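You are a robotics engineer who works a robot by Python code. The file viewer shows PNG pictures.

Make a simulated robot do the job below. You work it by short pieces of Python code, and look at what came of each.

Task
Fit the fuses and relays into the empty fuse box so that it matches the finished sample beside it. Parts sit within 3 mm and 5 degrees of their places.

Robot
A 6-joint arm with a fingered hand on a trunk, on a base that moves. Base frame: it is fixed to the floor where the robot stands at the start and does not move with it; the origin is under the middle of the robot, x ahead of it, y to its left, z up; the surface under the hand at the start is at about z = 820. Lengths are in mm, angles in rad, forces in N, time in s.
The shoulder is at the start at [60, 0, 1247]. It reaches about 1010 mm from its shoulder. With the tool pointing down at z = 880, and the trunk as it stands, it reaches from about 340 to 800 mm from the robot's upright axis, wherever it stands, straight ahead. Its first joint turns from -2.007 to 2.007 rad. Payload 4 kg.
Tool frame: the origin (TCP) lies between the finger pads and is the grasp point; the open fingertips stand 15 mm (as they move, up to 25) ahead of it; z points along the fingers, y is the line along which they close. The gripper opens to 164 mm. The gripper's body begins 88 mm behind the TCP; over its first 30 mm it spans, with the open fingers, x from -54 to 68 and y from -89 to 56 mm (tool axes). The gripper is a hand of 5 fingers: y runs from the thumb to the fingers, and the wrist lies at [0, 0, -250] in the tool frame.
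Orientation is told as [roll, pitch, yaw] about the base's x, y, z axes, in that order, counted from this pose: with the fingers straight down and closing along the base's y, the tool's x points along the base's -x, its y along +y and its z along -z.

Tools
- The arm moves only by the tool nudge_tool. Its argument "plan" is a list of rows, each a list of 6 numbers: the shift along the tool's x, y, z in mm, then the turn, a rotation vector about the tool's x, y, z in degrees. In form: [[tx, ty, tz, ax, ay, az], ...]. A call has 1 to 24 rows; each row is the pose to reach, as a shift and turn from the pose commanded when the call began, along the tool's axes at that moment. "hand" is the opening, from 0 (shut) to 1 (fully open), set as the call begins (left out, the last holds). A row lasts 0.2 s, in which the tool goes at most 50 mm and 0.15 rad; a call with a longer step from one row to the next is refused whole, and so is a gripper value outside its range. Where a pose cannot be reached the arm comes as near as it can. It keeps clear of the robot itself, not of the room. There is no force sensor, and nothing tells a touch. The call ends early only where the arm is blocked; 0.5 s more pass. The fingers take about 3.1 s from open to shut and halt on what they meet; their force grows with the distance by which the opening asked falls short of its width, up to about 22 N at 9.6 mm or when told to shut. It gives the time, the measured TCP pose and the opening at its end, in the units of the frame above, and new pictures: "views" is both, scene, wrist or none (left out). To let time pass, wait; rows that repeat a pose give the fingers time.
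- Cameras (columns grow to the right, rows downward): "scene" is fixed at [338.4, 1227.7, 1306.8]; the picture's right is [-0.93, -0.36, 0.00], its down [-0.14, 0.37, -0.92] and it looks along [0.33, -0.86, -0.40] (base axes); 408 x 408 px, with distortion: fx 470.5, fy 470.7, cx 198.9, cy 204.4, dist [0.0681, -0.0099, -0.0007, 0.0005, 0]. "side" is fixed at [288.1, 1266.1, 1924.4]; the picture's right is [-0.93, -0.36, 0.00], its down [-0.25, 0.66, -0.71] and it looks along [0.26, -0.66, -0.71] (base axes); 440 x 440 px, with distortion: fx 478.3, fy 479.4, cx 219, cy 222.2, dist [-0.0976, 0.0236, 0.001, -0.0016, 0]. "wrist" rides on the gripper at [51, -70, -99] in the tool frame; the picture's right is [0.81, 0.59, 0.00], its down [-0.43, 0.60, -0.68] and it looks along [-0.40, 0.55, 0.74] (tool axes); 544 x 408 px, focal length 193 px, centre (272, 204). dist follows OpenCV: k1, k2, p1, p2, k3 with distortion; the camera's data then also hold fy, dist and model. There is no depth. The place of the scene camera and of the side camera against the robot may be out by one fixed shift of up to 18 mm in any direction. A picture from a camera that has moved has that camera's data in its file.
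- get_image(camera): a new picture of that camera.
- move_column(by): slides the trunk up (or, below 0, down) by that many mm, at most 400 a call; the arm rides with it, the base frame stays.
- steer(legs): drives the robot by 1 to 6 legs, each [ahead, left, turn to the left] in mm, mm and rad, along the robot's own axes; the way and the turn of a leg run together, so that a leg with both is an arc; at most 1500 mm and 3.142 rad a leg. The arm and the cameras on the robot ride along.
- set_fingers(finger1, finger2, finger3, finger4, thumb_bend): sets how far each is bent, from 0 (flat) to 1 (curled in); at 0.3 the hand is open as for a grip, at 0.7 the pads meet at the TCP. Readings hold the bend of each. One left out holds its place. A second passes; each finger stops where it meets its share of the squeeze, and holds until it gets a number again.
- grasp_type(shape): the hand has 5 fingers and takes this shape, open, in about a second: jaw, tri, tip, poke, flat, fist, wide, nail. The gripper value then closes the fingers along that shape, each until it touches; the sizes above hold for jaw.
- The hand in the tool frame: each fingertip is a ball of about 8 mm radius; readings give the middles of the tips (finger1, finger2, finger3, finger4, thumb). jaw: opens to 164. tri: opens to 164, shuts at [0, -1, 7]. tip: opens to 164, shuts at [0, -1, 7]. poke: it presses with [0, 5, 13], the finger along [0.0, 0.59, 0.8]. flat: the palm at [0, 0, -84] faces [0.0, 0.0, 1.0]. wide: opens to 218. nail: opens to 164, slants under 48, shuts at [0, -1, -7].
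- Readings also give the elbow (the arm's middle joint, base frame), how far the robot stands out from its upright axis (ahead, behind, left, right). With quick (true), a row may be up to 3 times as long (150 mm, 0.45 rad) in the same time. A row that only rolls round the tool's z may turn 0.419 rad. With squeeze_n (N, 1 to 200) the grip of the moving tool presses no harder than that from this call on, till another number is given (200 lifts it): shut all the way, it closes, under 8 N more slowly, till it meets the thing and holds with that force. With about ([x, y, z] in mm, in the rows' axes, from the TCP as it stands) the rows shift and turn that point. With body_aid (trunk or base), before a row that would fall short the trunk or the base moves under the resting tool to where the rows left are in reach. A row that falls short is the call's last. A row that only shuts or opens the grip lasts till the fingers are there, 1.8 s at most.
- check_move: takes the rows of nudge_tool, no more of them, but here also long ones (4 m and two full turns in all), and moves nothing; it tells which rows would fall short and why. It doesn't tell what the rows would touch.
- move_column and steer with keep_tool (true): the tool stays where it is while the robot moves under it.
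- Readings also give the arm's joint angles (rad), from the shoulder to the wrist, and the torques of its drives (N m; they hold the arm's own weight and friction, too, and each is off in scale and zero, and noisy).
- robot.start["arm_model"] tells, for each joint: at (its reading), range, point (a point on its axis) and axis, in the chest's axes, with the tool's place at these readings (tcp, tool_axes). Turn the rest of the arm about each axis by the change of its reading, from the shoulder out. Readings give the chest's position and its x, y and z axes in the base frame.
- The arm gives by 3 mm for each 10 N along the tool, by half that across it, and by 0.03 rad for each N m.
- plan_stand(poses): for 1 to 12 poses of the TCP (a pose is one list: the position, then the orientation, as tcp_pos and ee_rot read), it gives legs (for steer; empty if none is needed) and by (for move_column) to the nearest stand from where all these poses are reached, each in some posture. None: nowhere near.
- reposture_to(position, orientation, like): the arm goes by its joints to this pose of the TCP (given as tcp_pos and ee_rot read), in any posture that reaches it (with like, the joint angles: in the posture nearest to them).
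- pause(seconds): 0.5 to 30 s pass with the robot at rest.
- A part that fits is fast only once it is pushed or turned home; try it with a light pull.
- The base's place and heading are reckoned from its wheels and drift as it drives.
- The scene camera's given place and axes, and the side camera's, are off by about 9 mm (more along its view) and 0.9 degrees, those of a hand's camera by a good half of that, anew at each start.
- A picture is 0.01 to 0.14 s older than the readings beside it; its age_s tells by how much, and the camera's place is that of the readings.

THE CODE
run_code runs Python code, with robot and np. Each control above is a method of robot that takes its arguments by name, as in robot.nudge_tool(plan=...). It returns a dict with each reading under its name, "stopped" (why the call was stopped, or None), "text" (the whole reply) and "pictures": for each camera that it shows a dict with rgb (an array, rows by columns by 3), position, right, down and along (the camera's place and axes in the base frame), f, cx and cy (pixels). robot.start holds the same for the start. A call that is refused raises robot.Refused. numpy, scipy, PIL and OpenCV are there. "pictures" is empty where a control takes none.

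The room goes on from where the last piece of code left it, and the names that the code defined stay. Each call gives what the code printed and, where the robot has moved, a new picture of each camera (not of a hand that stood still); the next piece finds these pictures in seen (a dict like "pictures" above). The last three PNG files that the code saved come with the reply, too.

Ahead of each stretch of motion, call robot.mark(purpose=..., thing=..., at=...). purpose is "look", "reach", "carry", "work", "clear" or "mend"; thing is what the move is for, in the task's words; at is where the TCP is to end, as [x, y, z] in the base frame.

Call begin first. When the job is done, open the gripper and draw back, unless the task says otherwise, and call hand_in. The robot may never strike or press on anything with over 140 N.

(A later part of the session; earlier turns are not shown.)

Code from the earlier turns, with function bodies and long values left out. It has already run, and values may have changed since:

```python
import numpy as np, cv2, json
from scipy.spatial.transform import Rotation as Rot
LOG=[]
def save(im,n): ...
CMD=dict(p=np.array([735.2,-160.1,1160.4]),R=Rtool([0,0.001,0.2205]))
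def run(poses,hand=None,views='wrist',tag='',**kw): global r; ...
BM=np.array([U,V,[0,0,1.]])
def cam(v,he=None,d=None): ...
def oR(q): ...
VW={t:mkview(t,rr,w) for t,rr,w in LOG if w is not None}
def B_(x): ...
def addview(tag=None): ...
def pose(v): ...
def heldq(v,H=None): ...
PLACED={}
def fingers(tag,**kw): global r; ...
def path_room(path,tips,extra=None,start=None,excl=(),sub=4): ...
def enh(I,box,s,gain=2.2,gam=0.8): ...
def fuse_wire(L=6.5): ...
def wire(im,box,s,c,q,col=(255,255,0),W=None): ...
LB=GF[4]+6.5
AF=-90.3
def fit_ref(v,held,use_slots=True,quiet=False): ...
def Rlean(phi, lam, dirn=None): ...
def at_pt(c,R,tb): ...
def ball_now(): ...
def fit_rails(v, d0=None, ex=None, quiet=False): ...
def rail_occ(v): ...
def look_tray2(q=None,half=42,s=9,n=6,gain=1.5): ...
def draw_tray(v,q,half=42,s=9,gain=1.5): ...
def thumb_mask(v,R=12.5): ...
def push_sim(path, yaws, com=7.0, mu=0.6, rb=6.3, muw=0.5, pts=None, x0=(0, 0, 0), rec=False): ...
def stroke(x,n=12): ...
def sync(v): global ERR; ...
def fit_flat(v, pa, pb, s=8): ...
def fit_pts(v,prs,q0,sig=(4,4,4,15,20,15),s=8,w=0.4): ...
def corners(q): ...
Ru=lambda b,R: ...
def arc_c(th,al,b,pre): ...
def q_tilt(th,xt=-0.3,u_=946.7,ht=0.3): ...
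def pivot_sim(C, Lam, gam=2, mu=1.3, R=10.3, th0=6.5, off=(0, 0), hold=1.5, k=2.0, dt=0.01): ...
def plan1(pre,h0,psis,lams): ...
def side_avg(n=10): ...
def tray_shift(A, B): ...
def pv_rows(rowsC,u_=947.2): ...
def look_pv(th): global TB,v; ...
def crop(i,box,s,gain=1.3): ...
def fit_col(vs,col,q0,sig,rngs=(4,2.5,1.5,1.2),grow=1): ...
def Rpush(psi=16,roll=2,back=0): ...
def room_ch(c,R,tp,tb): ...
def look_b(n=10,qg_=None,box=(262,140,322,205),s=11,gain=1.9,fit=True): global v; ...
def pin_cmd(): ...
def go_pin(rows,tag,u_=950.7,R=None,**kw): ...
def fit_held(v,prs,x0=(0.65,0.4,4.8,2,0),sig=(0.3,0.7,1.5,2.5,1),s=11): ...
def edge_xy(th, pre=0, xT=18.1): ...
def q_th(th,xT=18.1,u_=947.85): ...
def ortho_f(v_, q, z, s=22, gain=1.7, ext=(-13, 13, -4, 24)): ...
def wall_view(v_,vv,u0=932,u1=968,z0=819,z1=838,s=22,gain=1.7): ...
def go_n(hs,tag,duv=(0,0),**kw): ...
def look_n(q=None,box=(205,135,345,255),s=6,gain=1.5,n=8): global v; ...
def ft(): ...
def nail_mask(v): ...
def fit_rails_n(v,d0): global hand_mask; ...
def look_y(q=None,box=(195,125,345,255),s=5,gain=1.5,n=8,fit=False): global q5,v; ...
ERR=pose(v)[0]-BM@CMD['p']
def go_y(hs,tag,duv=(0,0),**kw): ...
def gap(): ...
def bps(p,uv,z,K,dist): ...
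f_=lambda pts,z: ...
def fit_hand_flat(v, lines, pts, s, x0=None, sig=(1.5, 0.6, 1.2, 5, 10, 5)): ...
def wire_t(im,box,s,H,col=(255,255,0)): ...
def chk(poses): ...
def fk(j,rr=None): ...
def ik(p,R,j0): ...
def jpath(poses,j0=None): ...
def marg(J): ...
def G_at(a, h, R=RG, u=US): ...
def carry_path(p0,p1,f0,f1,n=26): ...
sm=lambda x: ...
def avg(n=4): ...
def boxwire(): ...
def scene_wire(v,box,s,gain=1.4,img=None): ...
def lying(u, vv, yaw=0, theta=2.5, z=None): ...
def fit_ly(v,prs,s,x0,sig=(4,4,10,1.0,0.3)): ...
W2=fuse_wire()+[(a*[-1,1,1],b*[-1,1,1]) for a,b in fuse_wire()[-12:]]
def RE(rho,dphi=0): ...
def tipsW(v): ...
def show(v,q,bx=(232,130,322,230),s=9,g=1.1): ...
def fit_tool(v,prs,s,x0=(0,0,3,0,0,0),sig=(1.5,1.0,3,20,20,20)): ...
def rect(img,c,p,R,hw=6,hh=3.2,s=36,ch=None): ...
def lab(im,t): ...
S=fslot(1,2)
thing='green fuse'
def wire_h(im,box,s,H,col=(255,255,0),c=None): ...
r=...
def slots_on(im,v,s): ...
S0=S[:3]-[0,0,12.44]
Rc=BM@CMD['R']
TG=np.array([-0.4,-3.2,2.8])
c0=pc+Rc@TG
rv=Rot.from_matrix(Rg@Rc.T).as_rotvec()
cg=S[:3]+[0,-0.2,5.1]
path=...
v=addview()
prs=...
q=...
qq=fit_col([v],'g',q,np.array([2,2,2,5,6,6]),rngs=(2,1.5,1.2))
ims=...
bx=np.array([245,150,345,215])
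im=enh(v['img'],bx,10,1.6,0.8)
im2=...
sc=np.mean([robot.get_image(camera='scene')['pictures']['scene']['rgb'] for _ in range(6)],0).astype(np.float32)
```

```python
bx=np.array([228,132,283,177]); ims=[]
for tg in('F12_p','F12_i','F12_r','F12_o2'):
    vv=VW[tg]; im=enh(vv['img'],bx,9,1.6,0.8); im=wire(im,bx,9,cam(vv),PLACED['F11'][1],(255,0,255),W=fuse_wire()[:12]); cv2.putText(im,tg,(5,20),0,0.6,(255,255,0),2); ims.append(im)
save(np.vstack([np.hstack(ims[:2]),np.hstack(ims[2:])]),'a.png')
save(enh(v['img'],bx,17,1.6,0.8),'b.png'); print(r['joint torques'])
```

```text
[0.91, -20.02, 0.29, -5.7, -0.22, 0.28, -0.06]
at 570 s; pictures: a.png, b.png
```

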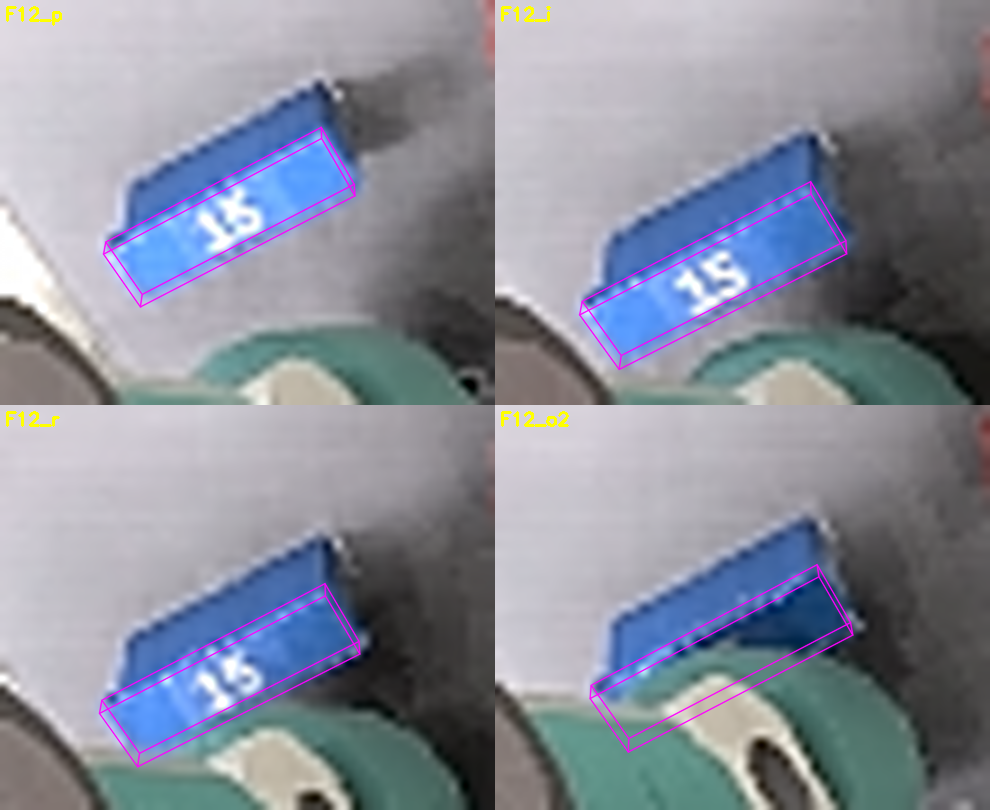

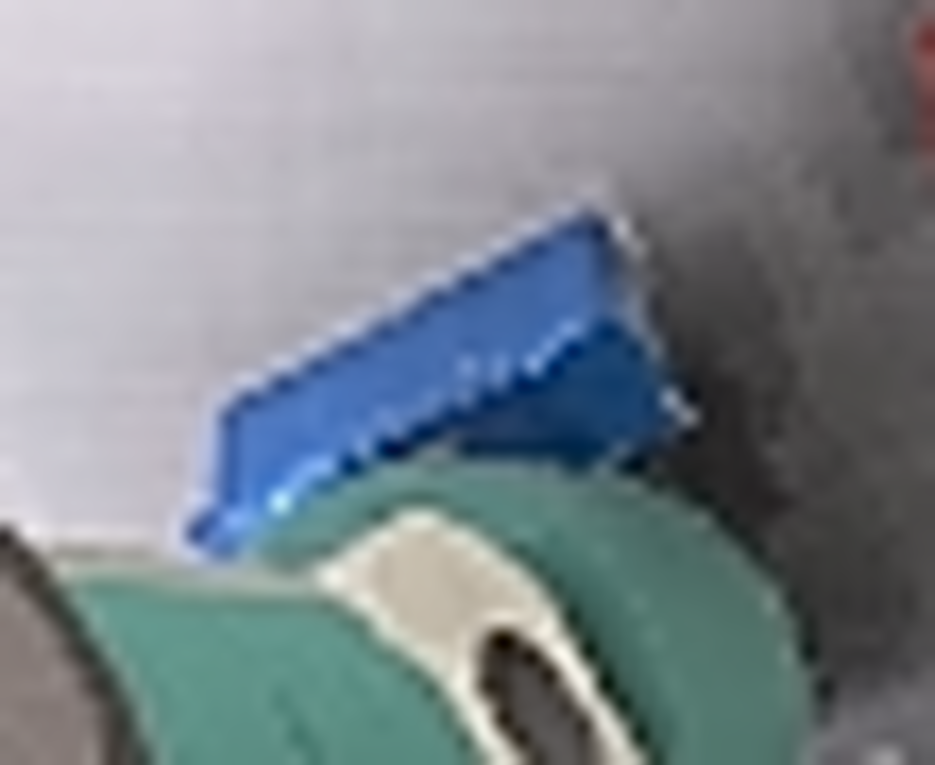

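```python
ERR[:]=[-0.3,-1.6,0.5]
Rc=BM@CMD['R']; TG=np.array([0,-0.5,5.3]); c0=BM@CMD['p']+ERR+Rc@TG
Rg=Rlean(AF-0.7,6,180); cg=S0+[-0.6,-0.4,16.1]; rv=Rot.from_matrix(Rg@Rc.T).as_rotvec(); print(np.degrees(rv),c0-S0,'TCP',cg-Rg@TG)
path=[at_pt(c0+(cg-c0)*a,Rot.from_rotvec(rv*w).as_matrix()@Rc,TG) for a,w in((0.4,0.35),(0.8,0.75),(1,1))]
robot.mark(purpose="mend",thing=thing,at=[float(x) for x in path[-1][0]])
run(path,hand=0.088,tag='F12_g'); ft(); v=addview(); v['img']=avg(6); fit_ref(v,('F+',S+[0,0,6,0,0,0]))
v['box']=np.array([252,168,296,208]); im=enh(v['img'],v['box'],22,2.0,0.8); save(im,'a.png'); save(slots_on(wire(im,v['box'],22,cam(v),S+[0,0,6,0,0,0],W=W2),v,22),'b.png'); print(pose(v)[0],(tipsW(v)[[1,2,4]]-S0).round(1))
```

```text
[ 1.01 -0.   -9.65] [ 0.96 -2.11 15.04] TCP [625.1  227.52 886.36]
F12_g t 571.0 stop None uvz [624.25 227.91 885.4 ] err [-1.15 -1.21 -0.46] rot [-0.1   0.04  0.06] w 15.9
   tips [[6.4, 7.9, 3.0], [-6.8, 9.6, 4.8], [0.2, -9.9, 2.0]] [0.16, 0.7, 0.7, 0.18, 0.67] gap 18.9 tq -21.04
 ref: slots 0 pts 442 d [-0.1  -0.22  0.49] sig [0.08 0.07 0.17] err [-0.84 -2.03  0.08] [-0.08  0.09  0.09]
[624.57 227.09 885.94] [[  4.9  -9.3  18.6]
 [ -8.1 -10.8  15.5]
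 [ -1.1   8.6  19. ]]
at 571 s; pictures: scene, wrist, side, a.png, b.png
```

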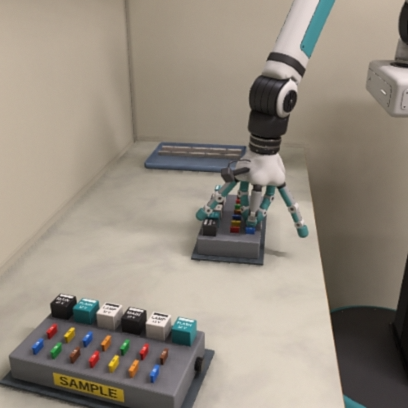

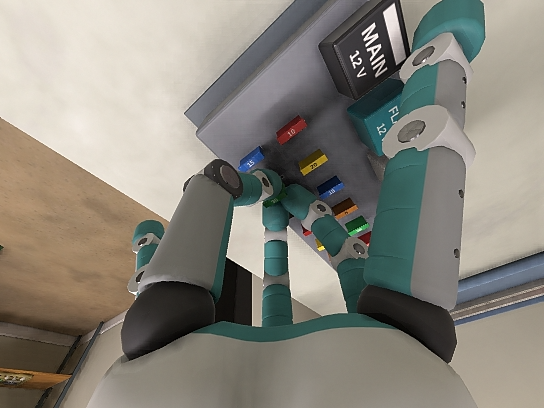

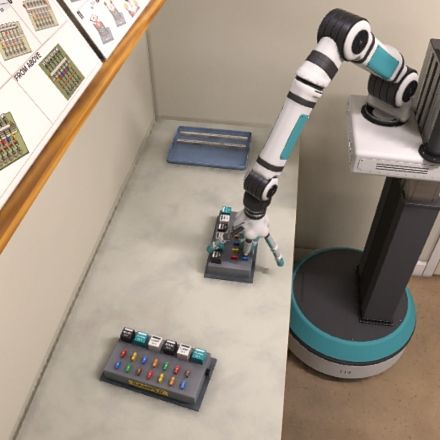

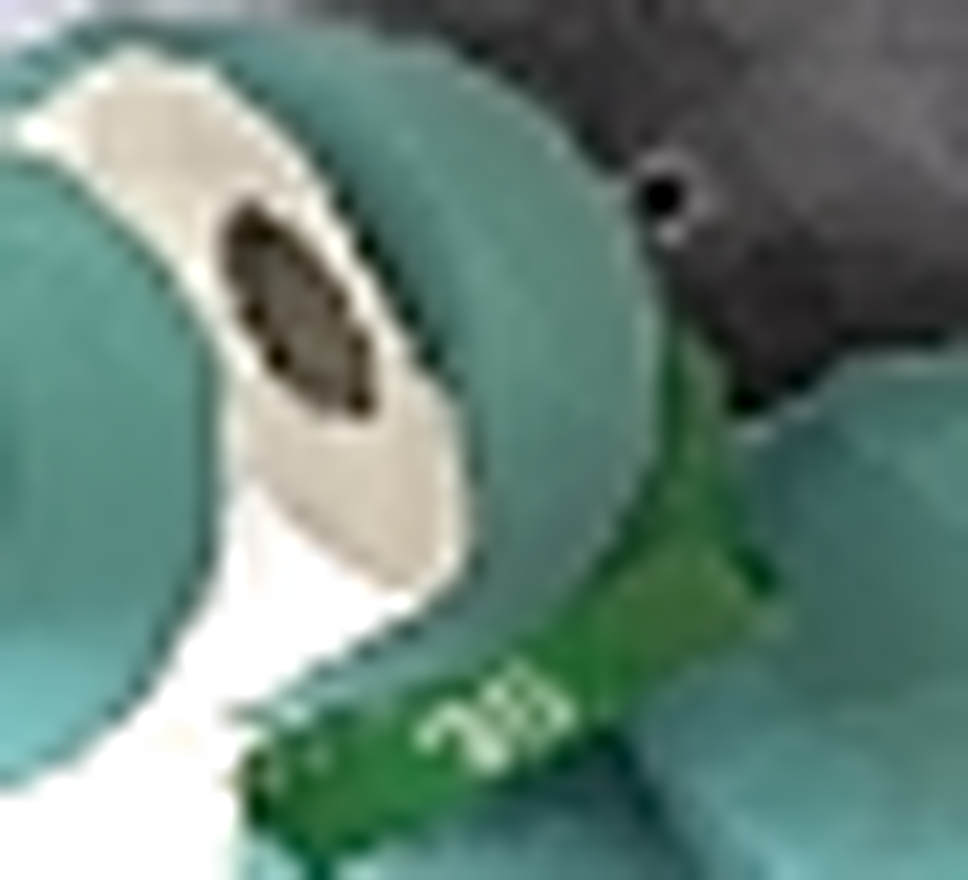

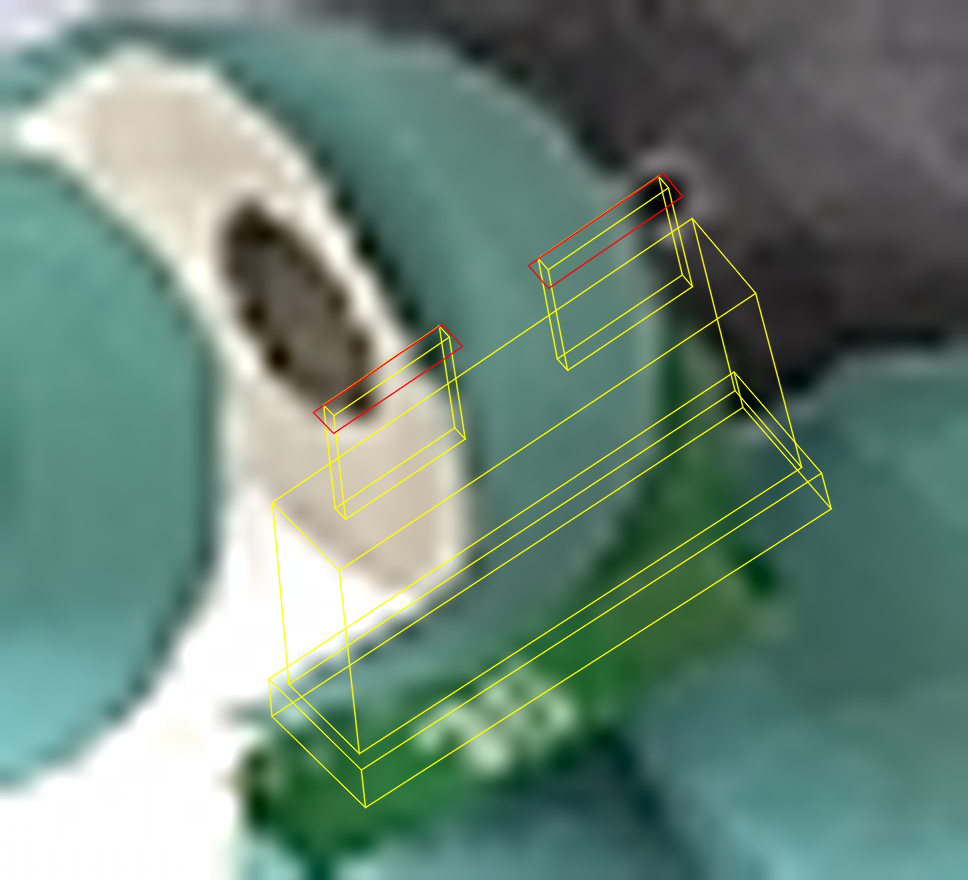

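```python
v['img']=avg(12); v['box']=np.array([258,174,294,212]); s=25; im=enh(v['img'],v['box'],s,2.5,0.8); save(im,'a.png')
sub=v['img'][174:212,258:294]; gch=sub[...,1]-0.9*sub[...,2]; gch=np.clip(gch/np.percentile(gch[10:],99),0,1)*255; save(cv2.resize(gch.astype(np.uint8),None,fx=s,fy=s,interpolation=cv2.INTER_CUBIC),'b.png')
```

```text
at 571 s; pictures: a.png, b.png
```

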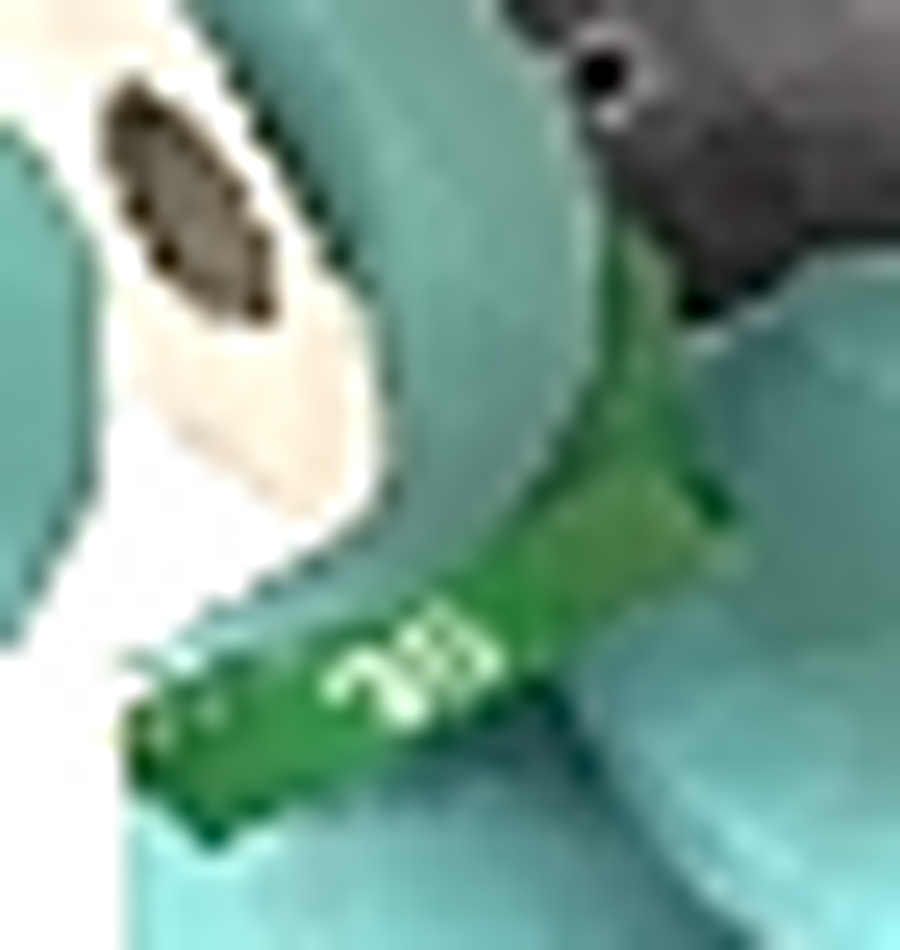

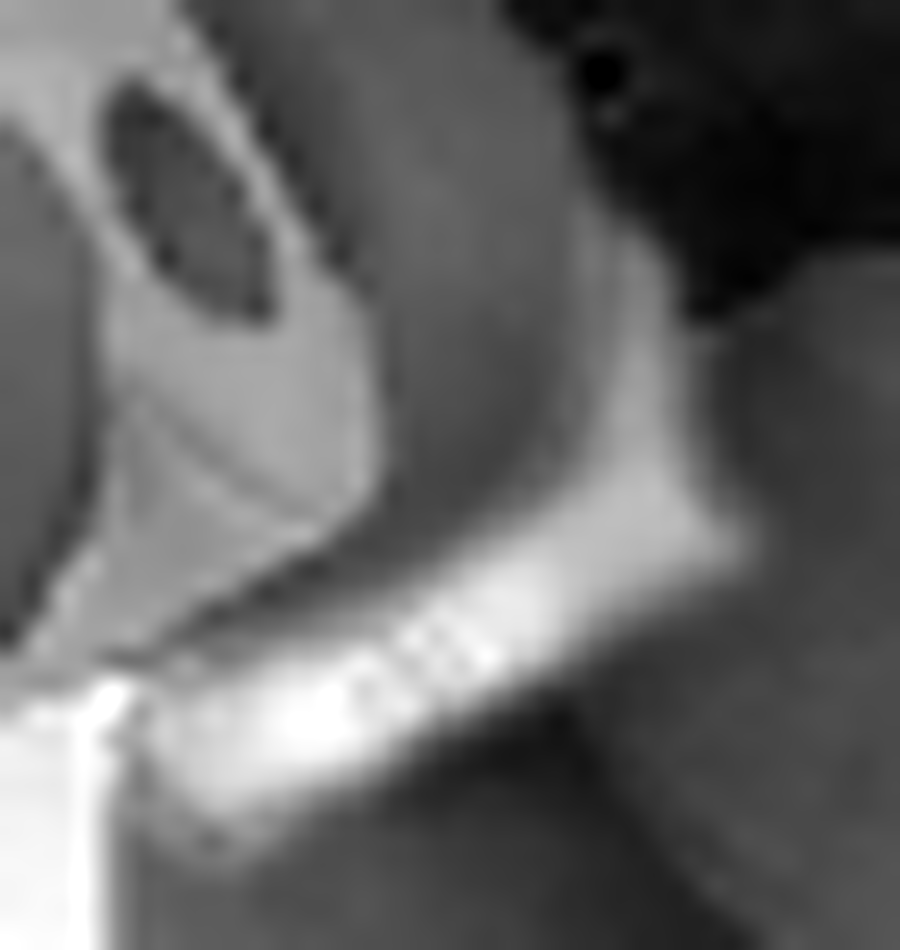

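```python
prs=[([9.3,2.45,0],(660,450)),([9.3,-2.45,0],(752,552)),([-9.3,-2.45,0],(213,850)),([-9.3,2.45,0],(120,735)),([8.9,1.85,-12.44],(620,205)),([8.9,-1.85,-12.44],(678,275))]
for x0,sg in(((0,-1,0,0,0,0),(4,4,6,30,30,30)),((0,-0.6,0,0,0,0),(3,0.3,6,30,30,30)),((0,0.4,0,0,0,0),(3,0.3,6,30,30,30))):
    HA=fit_tool(v,prs,25,x0=x0,sig=sg); q=heldq(v,HA)
    print('tips in fuse frame',((v['tips'][[1,2,4]]-HA[0])@HA[1]).round(1).tolist(),'fuse-S',(q-S).round(1),'tips',(q[:3]+oR(q)@[0,0,-LB]-S0).round(1))
save(slots_on(wire_h(im,v['box'],25,HA),v,25),'a.png')
```

```text
pos,rx,ry,rz [-1.8  1.   2.6  2.3 -2.4  1.9] [ 0.1 -0.2  0.   0.1  0.  -0.3 -0.2  0.4 -0.1 -0.2  0.2  0.2] [0.6 1.  1.4 1.7 1.5 1.4]
tips in fuse frame [[8.4, -6.6, 0.2], [-4.7, -8.8, -2.0], [1.6, 11.0, 0.2]] fuse-S [-3.2 -2.3  5.7 -2.5  2.5 -3.5] tips [-2.  -1.5 -0.7]
pos,rx,ry,rz [-0.8 -0.5  0.6  1.6 -2.4  1.7] [ 0.1 -0.3  0.2  0.1 -0.2 -0.1 -0.5  0.5  0.  -0.4  0.3  0.1] [0.3 0.3 0.5 1.6 1.4 1.4]
tips in fuse frame [[7.6, -8.2, -1.9], [-5.5, -10.4, -4.2], [0.8, 9.4, -1.7]] fuse-S [-2.5 -0.9  7.9 -2.3  1.8 -3.5] tips [-1.3 -0.3  1.4]
pos,rx,ry,rz [-1.4  0.5  1.8  2.1 -2.4  1.9] [ 0.1 -0.2  0.1  0.1 -0.1 -0.2 -0.3  0.4 -0.1 -0.3  0.2  0.2] [0.3 0.3 0.5 1.7 1.4 1.4]
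tips in fuse frame [[8.1, -7.2, -0.6], [-5.0, -9.4, -2.8], [1.3, 10.4, -0.5]] fuse-S [-2.9 -1.8  6.5 -2.4  2.3 -3.5] tips [-1.7 -1.1  0.1]
at 571 s; pictures: a.png
```

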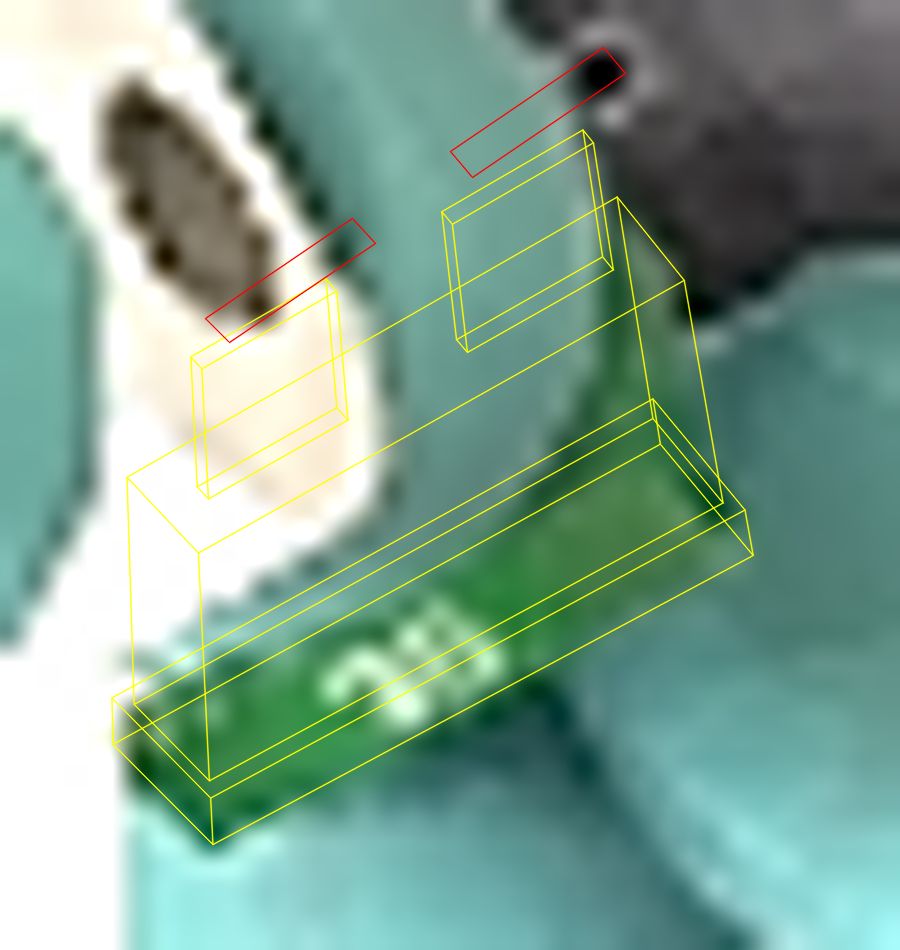

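```python
HELD=fit_tool(v,prs,25,x0=(0,-0.6,0,0,0,0),sig=(3,0.3,6,30,30,30)); q=heldq(v); tb=HELD[0]+HELD[1]@[0,0,-LB]; p_,R_=pose(v); e3=p_+R_@tb-S0
Rc=BM@CMD['R']; c0=BM@CMD['p']+ERR+Rc@tb; Rn=(Rc@R_.T)@oR(S+[0,0,0,0,0,-2.5])@HELD[1].T; rv=Rot.from_matrix(Rn@Rc.T).as_rotvec(); print(np.degrees(rv))
path=[at_pt(c0+(-e3+[0.3,0.3,0])*w+[0,0,dz],Rot.from_rotvec(rv*w).as_matrix()@Rc,tb) for w,dz in((0,3),(0.5,7),(1,10))]
run(path,hand=0.0,tag='F12_g2'); ft()
fingers('F12_g3',finger1=0); v=addview(); v['img']=avg(10); fit_ref(v,('F+',heldq(v)))
v['box']=np.array([258,172,294,210]); im=enh(v['img'],v['box'],25,2.3,0.8); save(im,'a.png'); save(wire_h(im,v['box'],25,HELD),'b.png')
```

```text
pos,rx,ry,rz [-0.8 -0.5  0.6  1.6 -2.4  1.7] [ 0.1 -0.3  0.2  0.1 -0.2 -0.1 -0.5  0.5  0.  -0.4  0.3  0.1] [0.3 0.3 0.5 1.6 1.4 1.4]
[-1.77  1.05  2.28]
F12_g2 t 572.1 stop None uvz [628.2  229.08 895.  ] err [ 0.83 -1.26  0.53] rot [ 0.01 -0.15  0.03] w 14.6
   tips [[6.6, 6.9, 3.3], [-6.3, 7.2, 3.0], [-0.1, -6.5, 2.3]] [0.24, 0.71, 0.71, 0.27, 0.67] gap 15.0 tq -20.94
F12_g3 t 573.1 None bend [0.02, 0.71, 0.71, 0.27, 0.67] [[111.6, -37.2, -10.0], [6.6, 6.9, 3.3], [-6.3, 7.2, 3.0], [-89.8, -29.8, 4.3], [-0.1, -6.5, 2.3]] w 100.5
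 ref: slots 0 pts 587 d [-1.38  0.07 -0.24] sig [0.07 0.08 0.16] err [-0.69 -1.78  0.86] [ 0.08 -0.07  0.1 ]
at 573 s; pictures: scene, wrist, side, a.png, b.png
```

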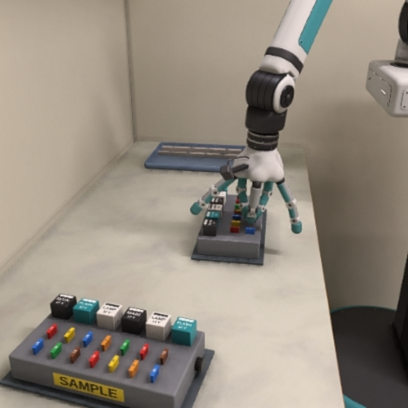

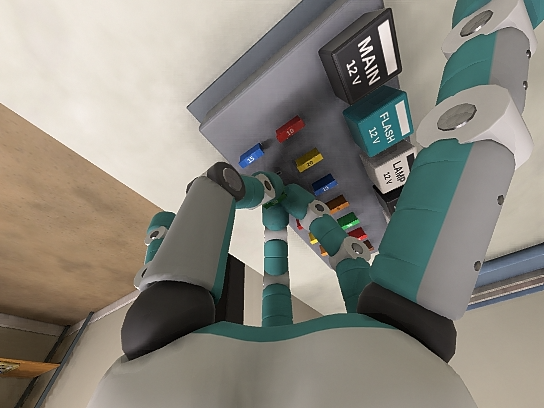

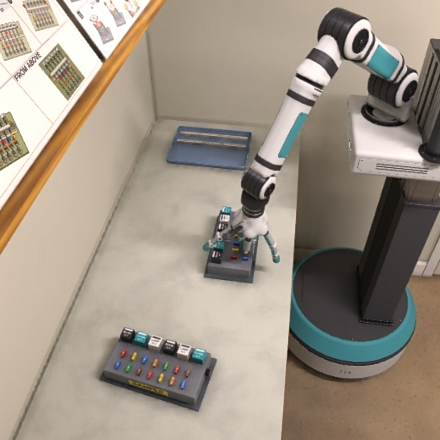

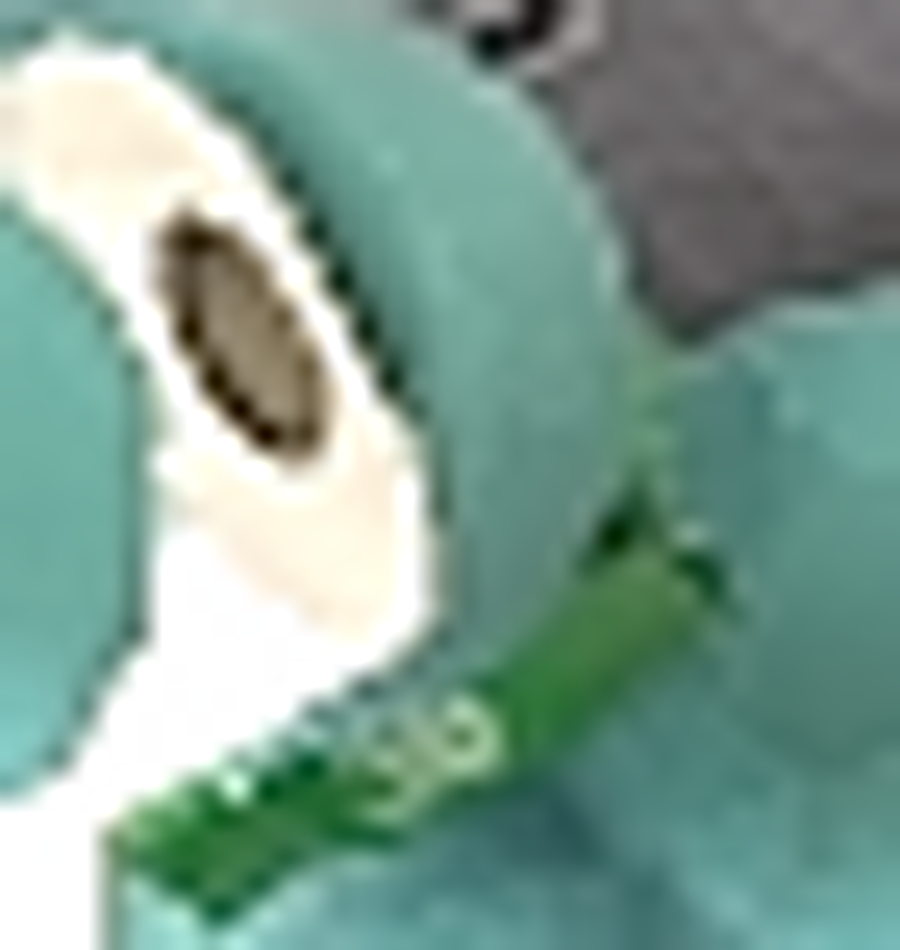

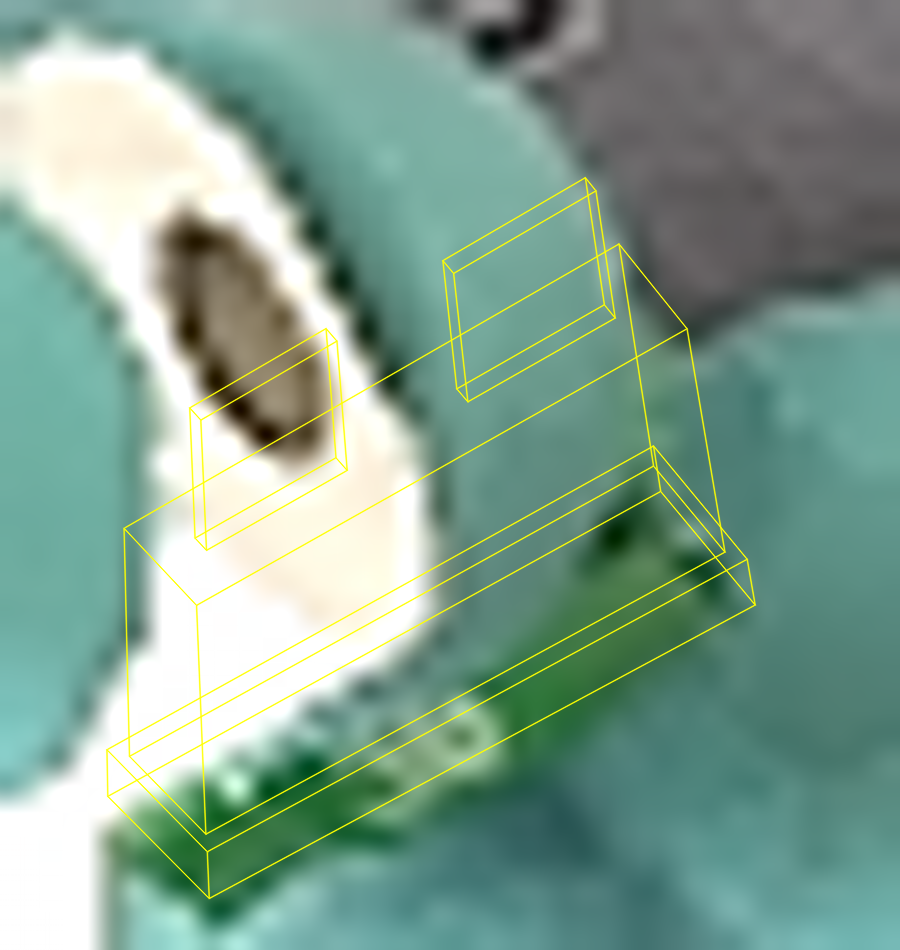

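```python
prs=[([9.3,2.45,0],(655,535)),([9.3,-2.45,0],(738,618)),([-9.3,-2.45,0],(215,925)),([-9.3,2.45,0],(112,825)),([8.9,-1.85,-12.44],(680,338))]
for x0,sg in(((0,0,0,2,-2,0),(4,4,6,30,30,30)),((0,-0.5,0,2,-2,1),(3,0.2,6,2,2,3)),((0,1.0,0,2,-2,1),(3,0.2,6,2,2,3)),((0,0.35,0,2,-2,1),(3,0.2,6,2,2,3))):
    HA=fit_tool(v,prs,25,x0=x0,sig=sg); q=heldq(v,HA)
    print('tips in fuse frame',((v['tips'][[1,2,4]]-HA[0])@HA[1]).round(1).tolist(),'fuse-S',(q-S).round(1),'tips',(q[:3]+oR(q)@[0,0,-LB]-S0).round(1))
save(wire_h(im,v['box'],25,HA),'a.png')
# how the earlier, successful insertions stood just before the push, by the same kind of fit
ims=[]
for tg in('b1_p','o1_p','r2_p','y1_p'):
    vv=VW[tg]; bx=np.array([258,172,294,210]); I=enh(vv.get('avg',vv['img']),bx,13,2.0,0.8); I=wire_h(I,bx,13,HA); cv2.putText(I,tg,(5,20),0,0.6,(255,255,0),2); ims.append(I)
save(np.vstack([np.hstack(ims[:2]),np.hstack(ims[2:])]),'b.png')
```

```text
pos,rx,ry,rz [-1.8  0.7  1.1  4.1 -0.7 -0.2] [-0.2 -0.4  0.3  0.4 -0.  -0.2 -0.   0.2 -0.1 -0. ] [0.7 1.1 1.5 1.9 1.6 1.4]
tips in fuse frame [[8.4, -6.3, -1.7], [-4.5, -6.6, -1.5], [1.7, 7.1, -1.7]] fuse-S [-1.2 -0.7 16.7  2.   2.5 -4.3] tips [ 0.1  0.2 10.3]
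pos,rx,ry,rz [-1.  -0.5 -0.5  2.9 -1.1 -0.1] [-0.2 -0.6  0.5  0.3 -0.2  0.  -0.3  0.2  0.1 -0. ] [0.2 0.2 0.4 1.4 1.2 1.2]
tips in fuse frame [[7.7, -7.6, -3.3], [-5.2, -7.8, -3.2], [1.0, 5.9, -3.1]] fuse-S [-0.7  0.6 18.3  1.9  1.3 -3.9] tips [ 0.6  1.1 11.9]
pos,rx,ry,rz [-1.9  1.   1.5  3.2 -1.4  0.1] [-0.2 -0.5  0.3  0.4 -0.  -0.2  0.   0.1 -0.1  0.2] [0.2 0.2 0.4 1.4 1.2 1.2]
tips in fuse frame [[8.6, -6.0, -1.3], [-4.3, -6.3, -1.3], [1.8, 7.4, -1.2]] fuse-S [-1.4 -0.9 16.3  1.7  1.6 -3.6] tips [-0.2 -0.4  9.8]
pos,rx,ry,rz [-1.5  0.4  0.6  3.1 -1.3  0. ] [-0.2 -0.5  0.4  0.4 -0.1 -0.1 -0.1  0.1 -0.   0.1] [0.2 0.2 0.4 1.4 1.2 1.2]
tips in fuse frame [[8.2, -6.7, -2.1], [-4.7, -7.0, -2.1], [1.5, 6.8, -2.0]] fuse-S [-1.1 -0.3 17.2  1.8  1.5 -3.7] tips [ 0.2  0.2 10.7]
at 573 s; pictures: a.png, b.png
```

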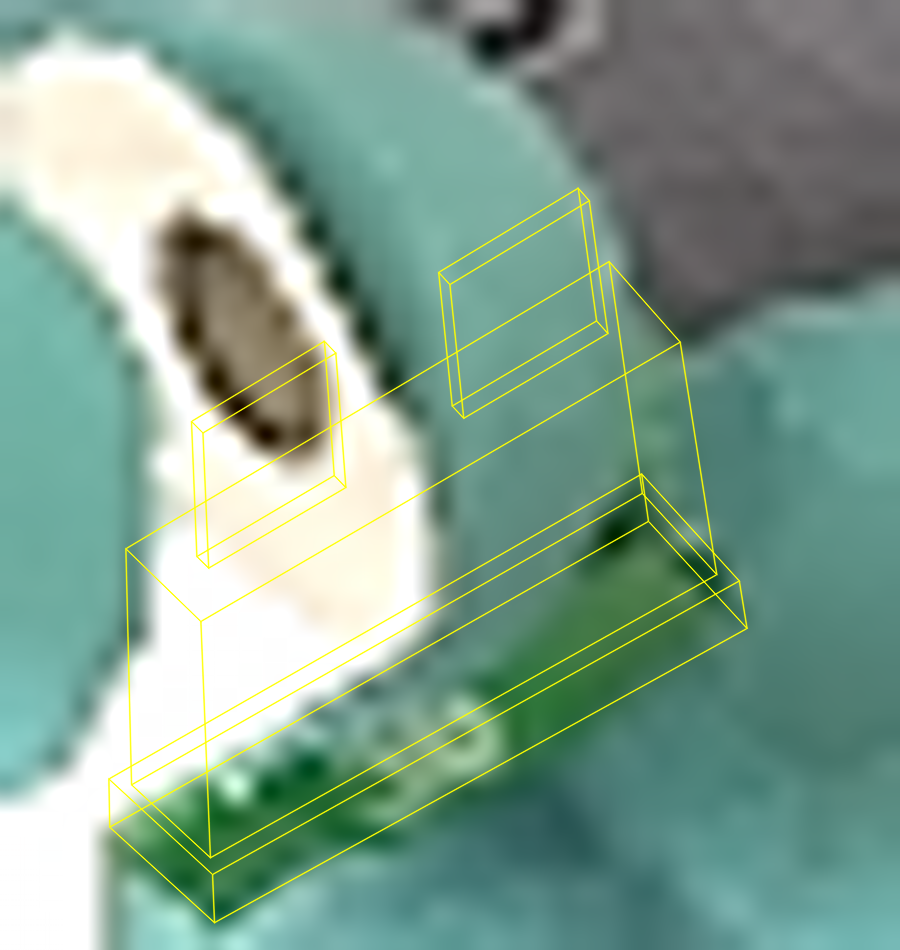

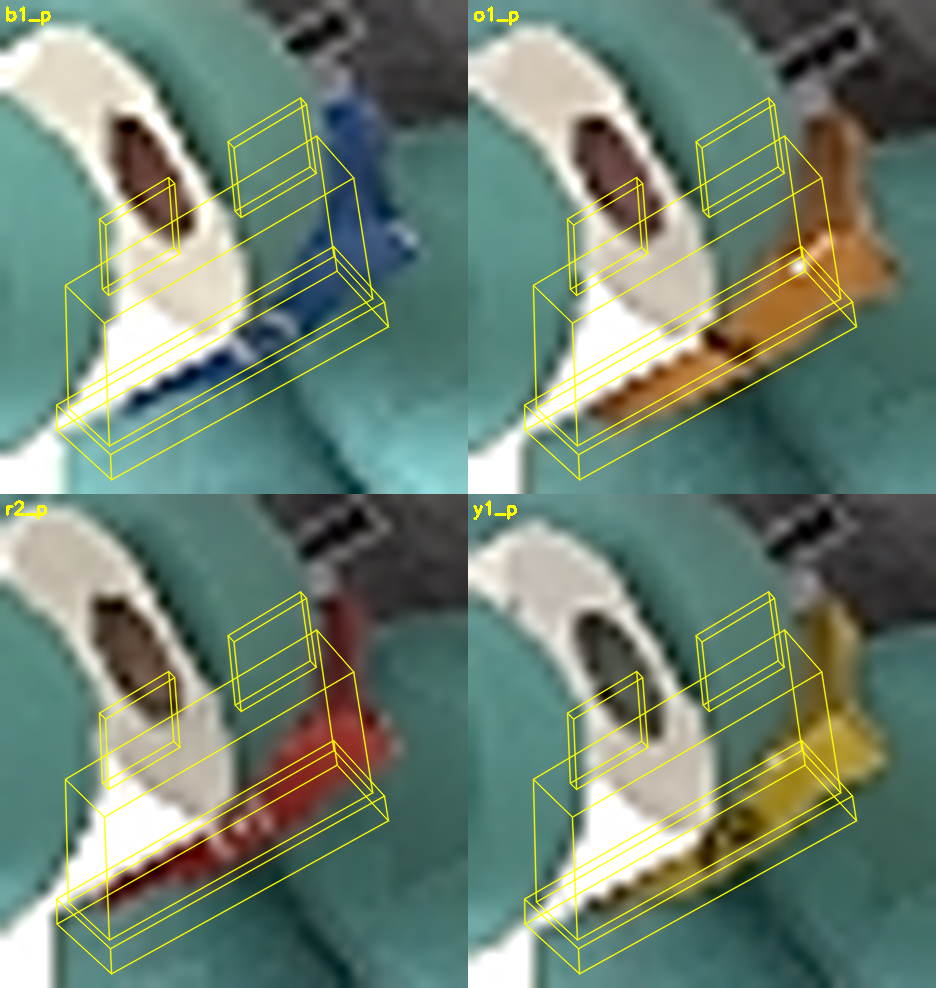

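```python
HELD=HA; q=heldq(v); tb=HELD[0]+HELD[1]@[0,0,-LB]; p_,R_=pose(v); e3=p_+R_@tb-S0
Rc=BM@CMD['R']; c0=BM@CMD['p']+ERR+Rc@tb; Rn=(Rc@R_.T)@oR(S+[0,0,0,0,0.3,-1.0])@HELD[1].T; rv=Rot.from_matrix(Rn@Rc.T).as_rotvec(); print(np.degrees(rv))
aim=np.array([0.1,0.2,2.2])
path=[at_pt(c0+(aim-e3)*w,Rot.from_rotvec(rv*min(1,w*1.4)).as_matrix()@Rc,tb) for w in(0.4,0.8,1)]
print(path_room([at_pt(c0-e3-[0,0,5],Rn,tb)],np.array(r['fingertips']),start=path[-1]))
robot.mark(purpose="work",thing=thing,at=[float(x) for x in at_pt(c0-e3-[0,0,5],Rn,tb)[0]])
run(path,tag='F12_p2'); ft(); v=addview(); v['img']=avg(6); fit_ref(v,('F+',heldq(v)))
v['box']=np.array([258,172,294,210]); im=enh(v['img'],v['box'],25,2.3,0.8); save(slots_on(wire_h(im,v['box'],25,HELD),v,25),'b.png')
q=heldq(v); print((q-S).round(1),(q[:3]+oR(q)@[0,0,-LB]-S0).round(2),pose(v)[0])
```

```text
[-1.21  2.7  -1.78]
{'F02': (4.4, 'row', 1.0, 'finger', 2), 'F13': (2.1, 'row', 1.0, 'finger', 3), 'F11': (-1.1, 'row', 1.0, 'finger', 5), 'box': (1.8, 'row', 1.0, 'finger', 3), 'F03': (4.0, 'row', 1.0, 'finger', 2), 'R1': (5.4, 'row', 1.0, 'finger', 1)}
F12_p2 t 574.1 stop None uvz [627.82 230.6  885.4 ] err [-0.42 -0.09 -0.53] rot [-0.07 -0.    0.07] w 100.5
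   tips [[6.6, 6.9, 3.3], [-6.3, 7.2, 3.0], [-0.1, -6.5, 2.3]] [0.01, 0.71, 0.71, 0.27, 0.67] gap 15.0 tq -21.1
 ref: slots 0 pts 540 d [-0.01 -0.8   0.04] sig [0.06 0.07 0.14] err [-0.34 -1.55  0.19] [-0.18  0.02  0.07]
[ 0.1  0.3  8.  -0.   0.  -0.9] [0.42 0.35 1.53] [627.9  229.15 886.12]
at 574 s; pictures: scene, wrist, side, b.png
```

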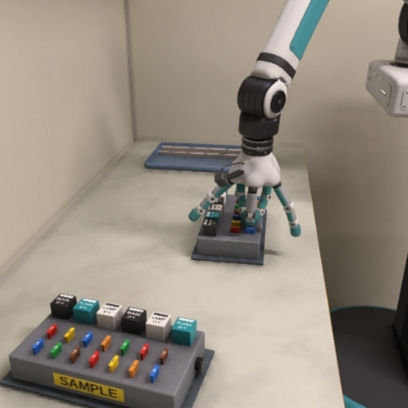

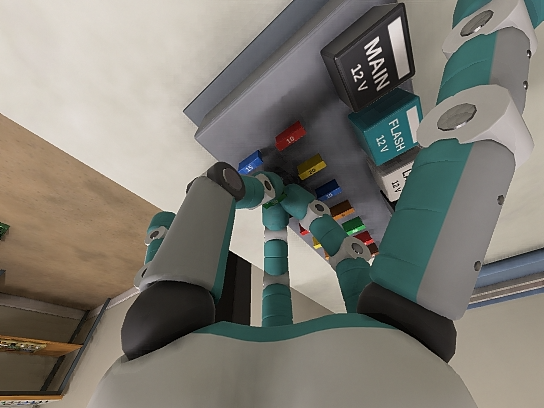

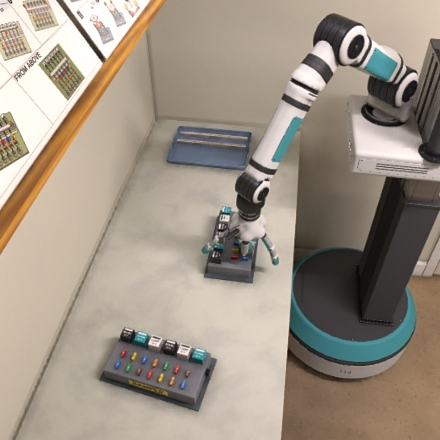

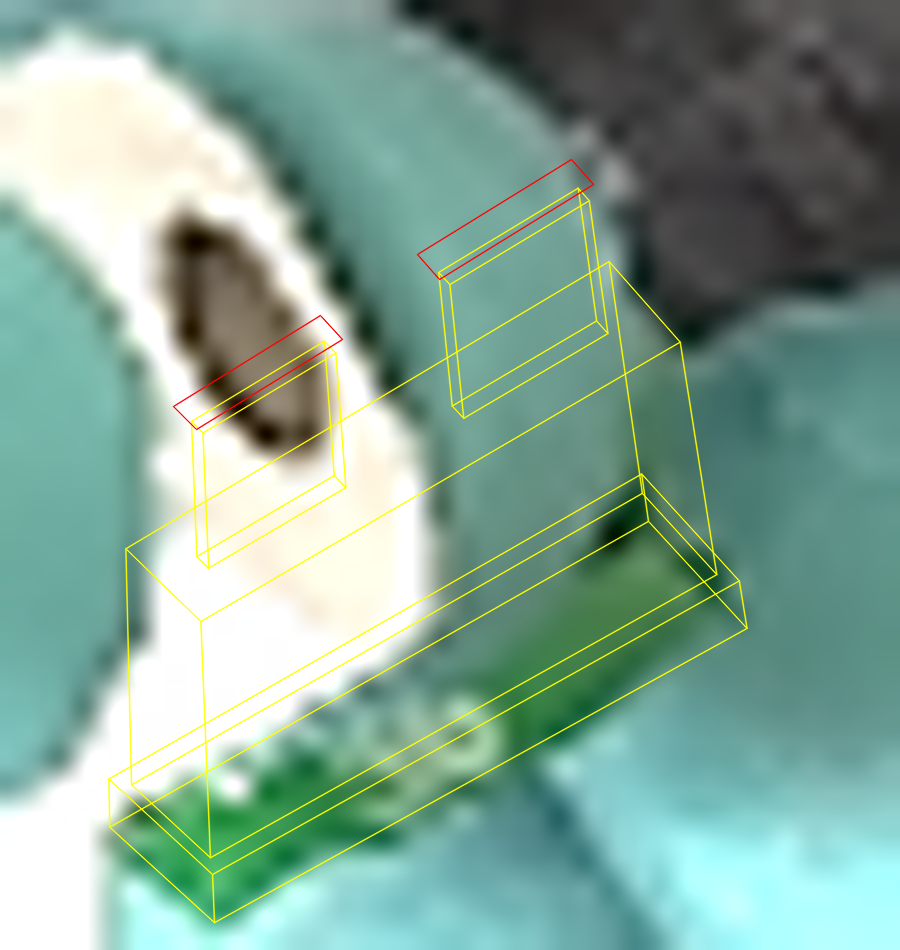

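```python
run([(CMD['p']+B_([-0.3,-0.15,-d]),CMD['R']) for d in(0.8,1.8,3.0,4.5,6.0)],tag='F12_i2'); ft(); v=addview(); v['img']=avg(6); fit_ref(v,('F+',heldq(v)))
v['box']=np.array([258,172,294,210]); im=enh(v['img'],v['box'],25,2.3,0.8); save(slots_on(wire_h(im,v['box'],25,HELD),v,25),'b.png')
q=heldq(v); print((q-S).round(1),(q[:3]+oR(q)@[0,0,-LB]-S0).round(2),pose(v)[0],r['joint torques'])
```

```text
F12_i2 t 575.3 stop None uvz [626.42 228.45 880.5 ] err [-1.52 -2.09  0.57] rot [-0.07 -0.11  0.07] w 100.7
   tips [[6.6, 6.9, 3.3], [-6.3, 7.2, 3.0], [-0.1, -6.5, 2.3]] [0.01, 0.71, 0.71, 0.27, 0.67] gap 15.0 tq -20.61
 ref: slots 0 pts 527 d [ 0.54 -0.35  0.7 ] sig [0.06 0.06 0.14] err [-0.71 -2.3   1.79] [-0.16 -0.07  0.11]
[-0.5 -0.6  3.6  0.   0.1 -1. ] [-0.21 -0.54 -2.87] [627.24 228.25 881.72] [0.43, -20.61, 0.35, -6.16, -0.03, -0.06, -0.07]
at 575 s; pictures: scene, wrist, side, b.png
```

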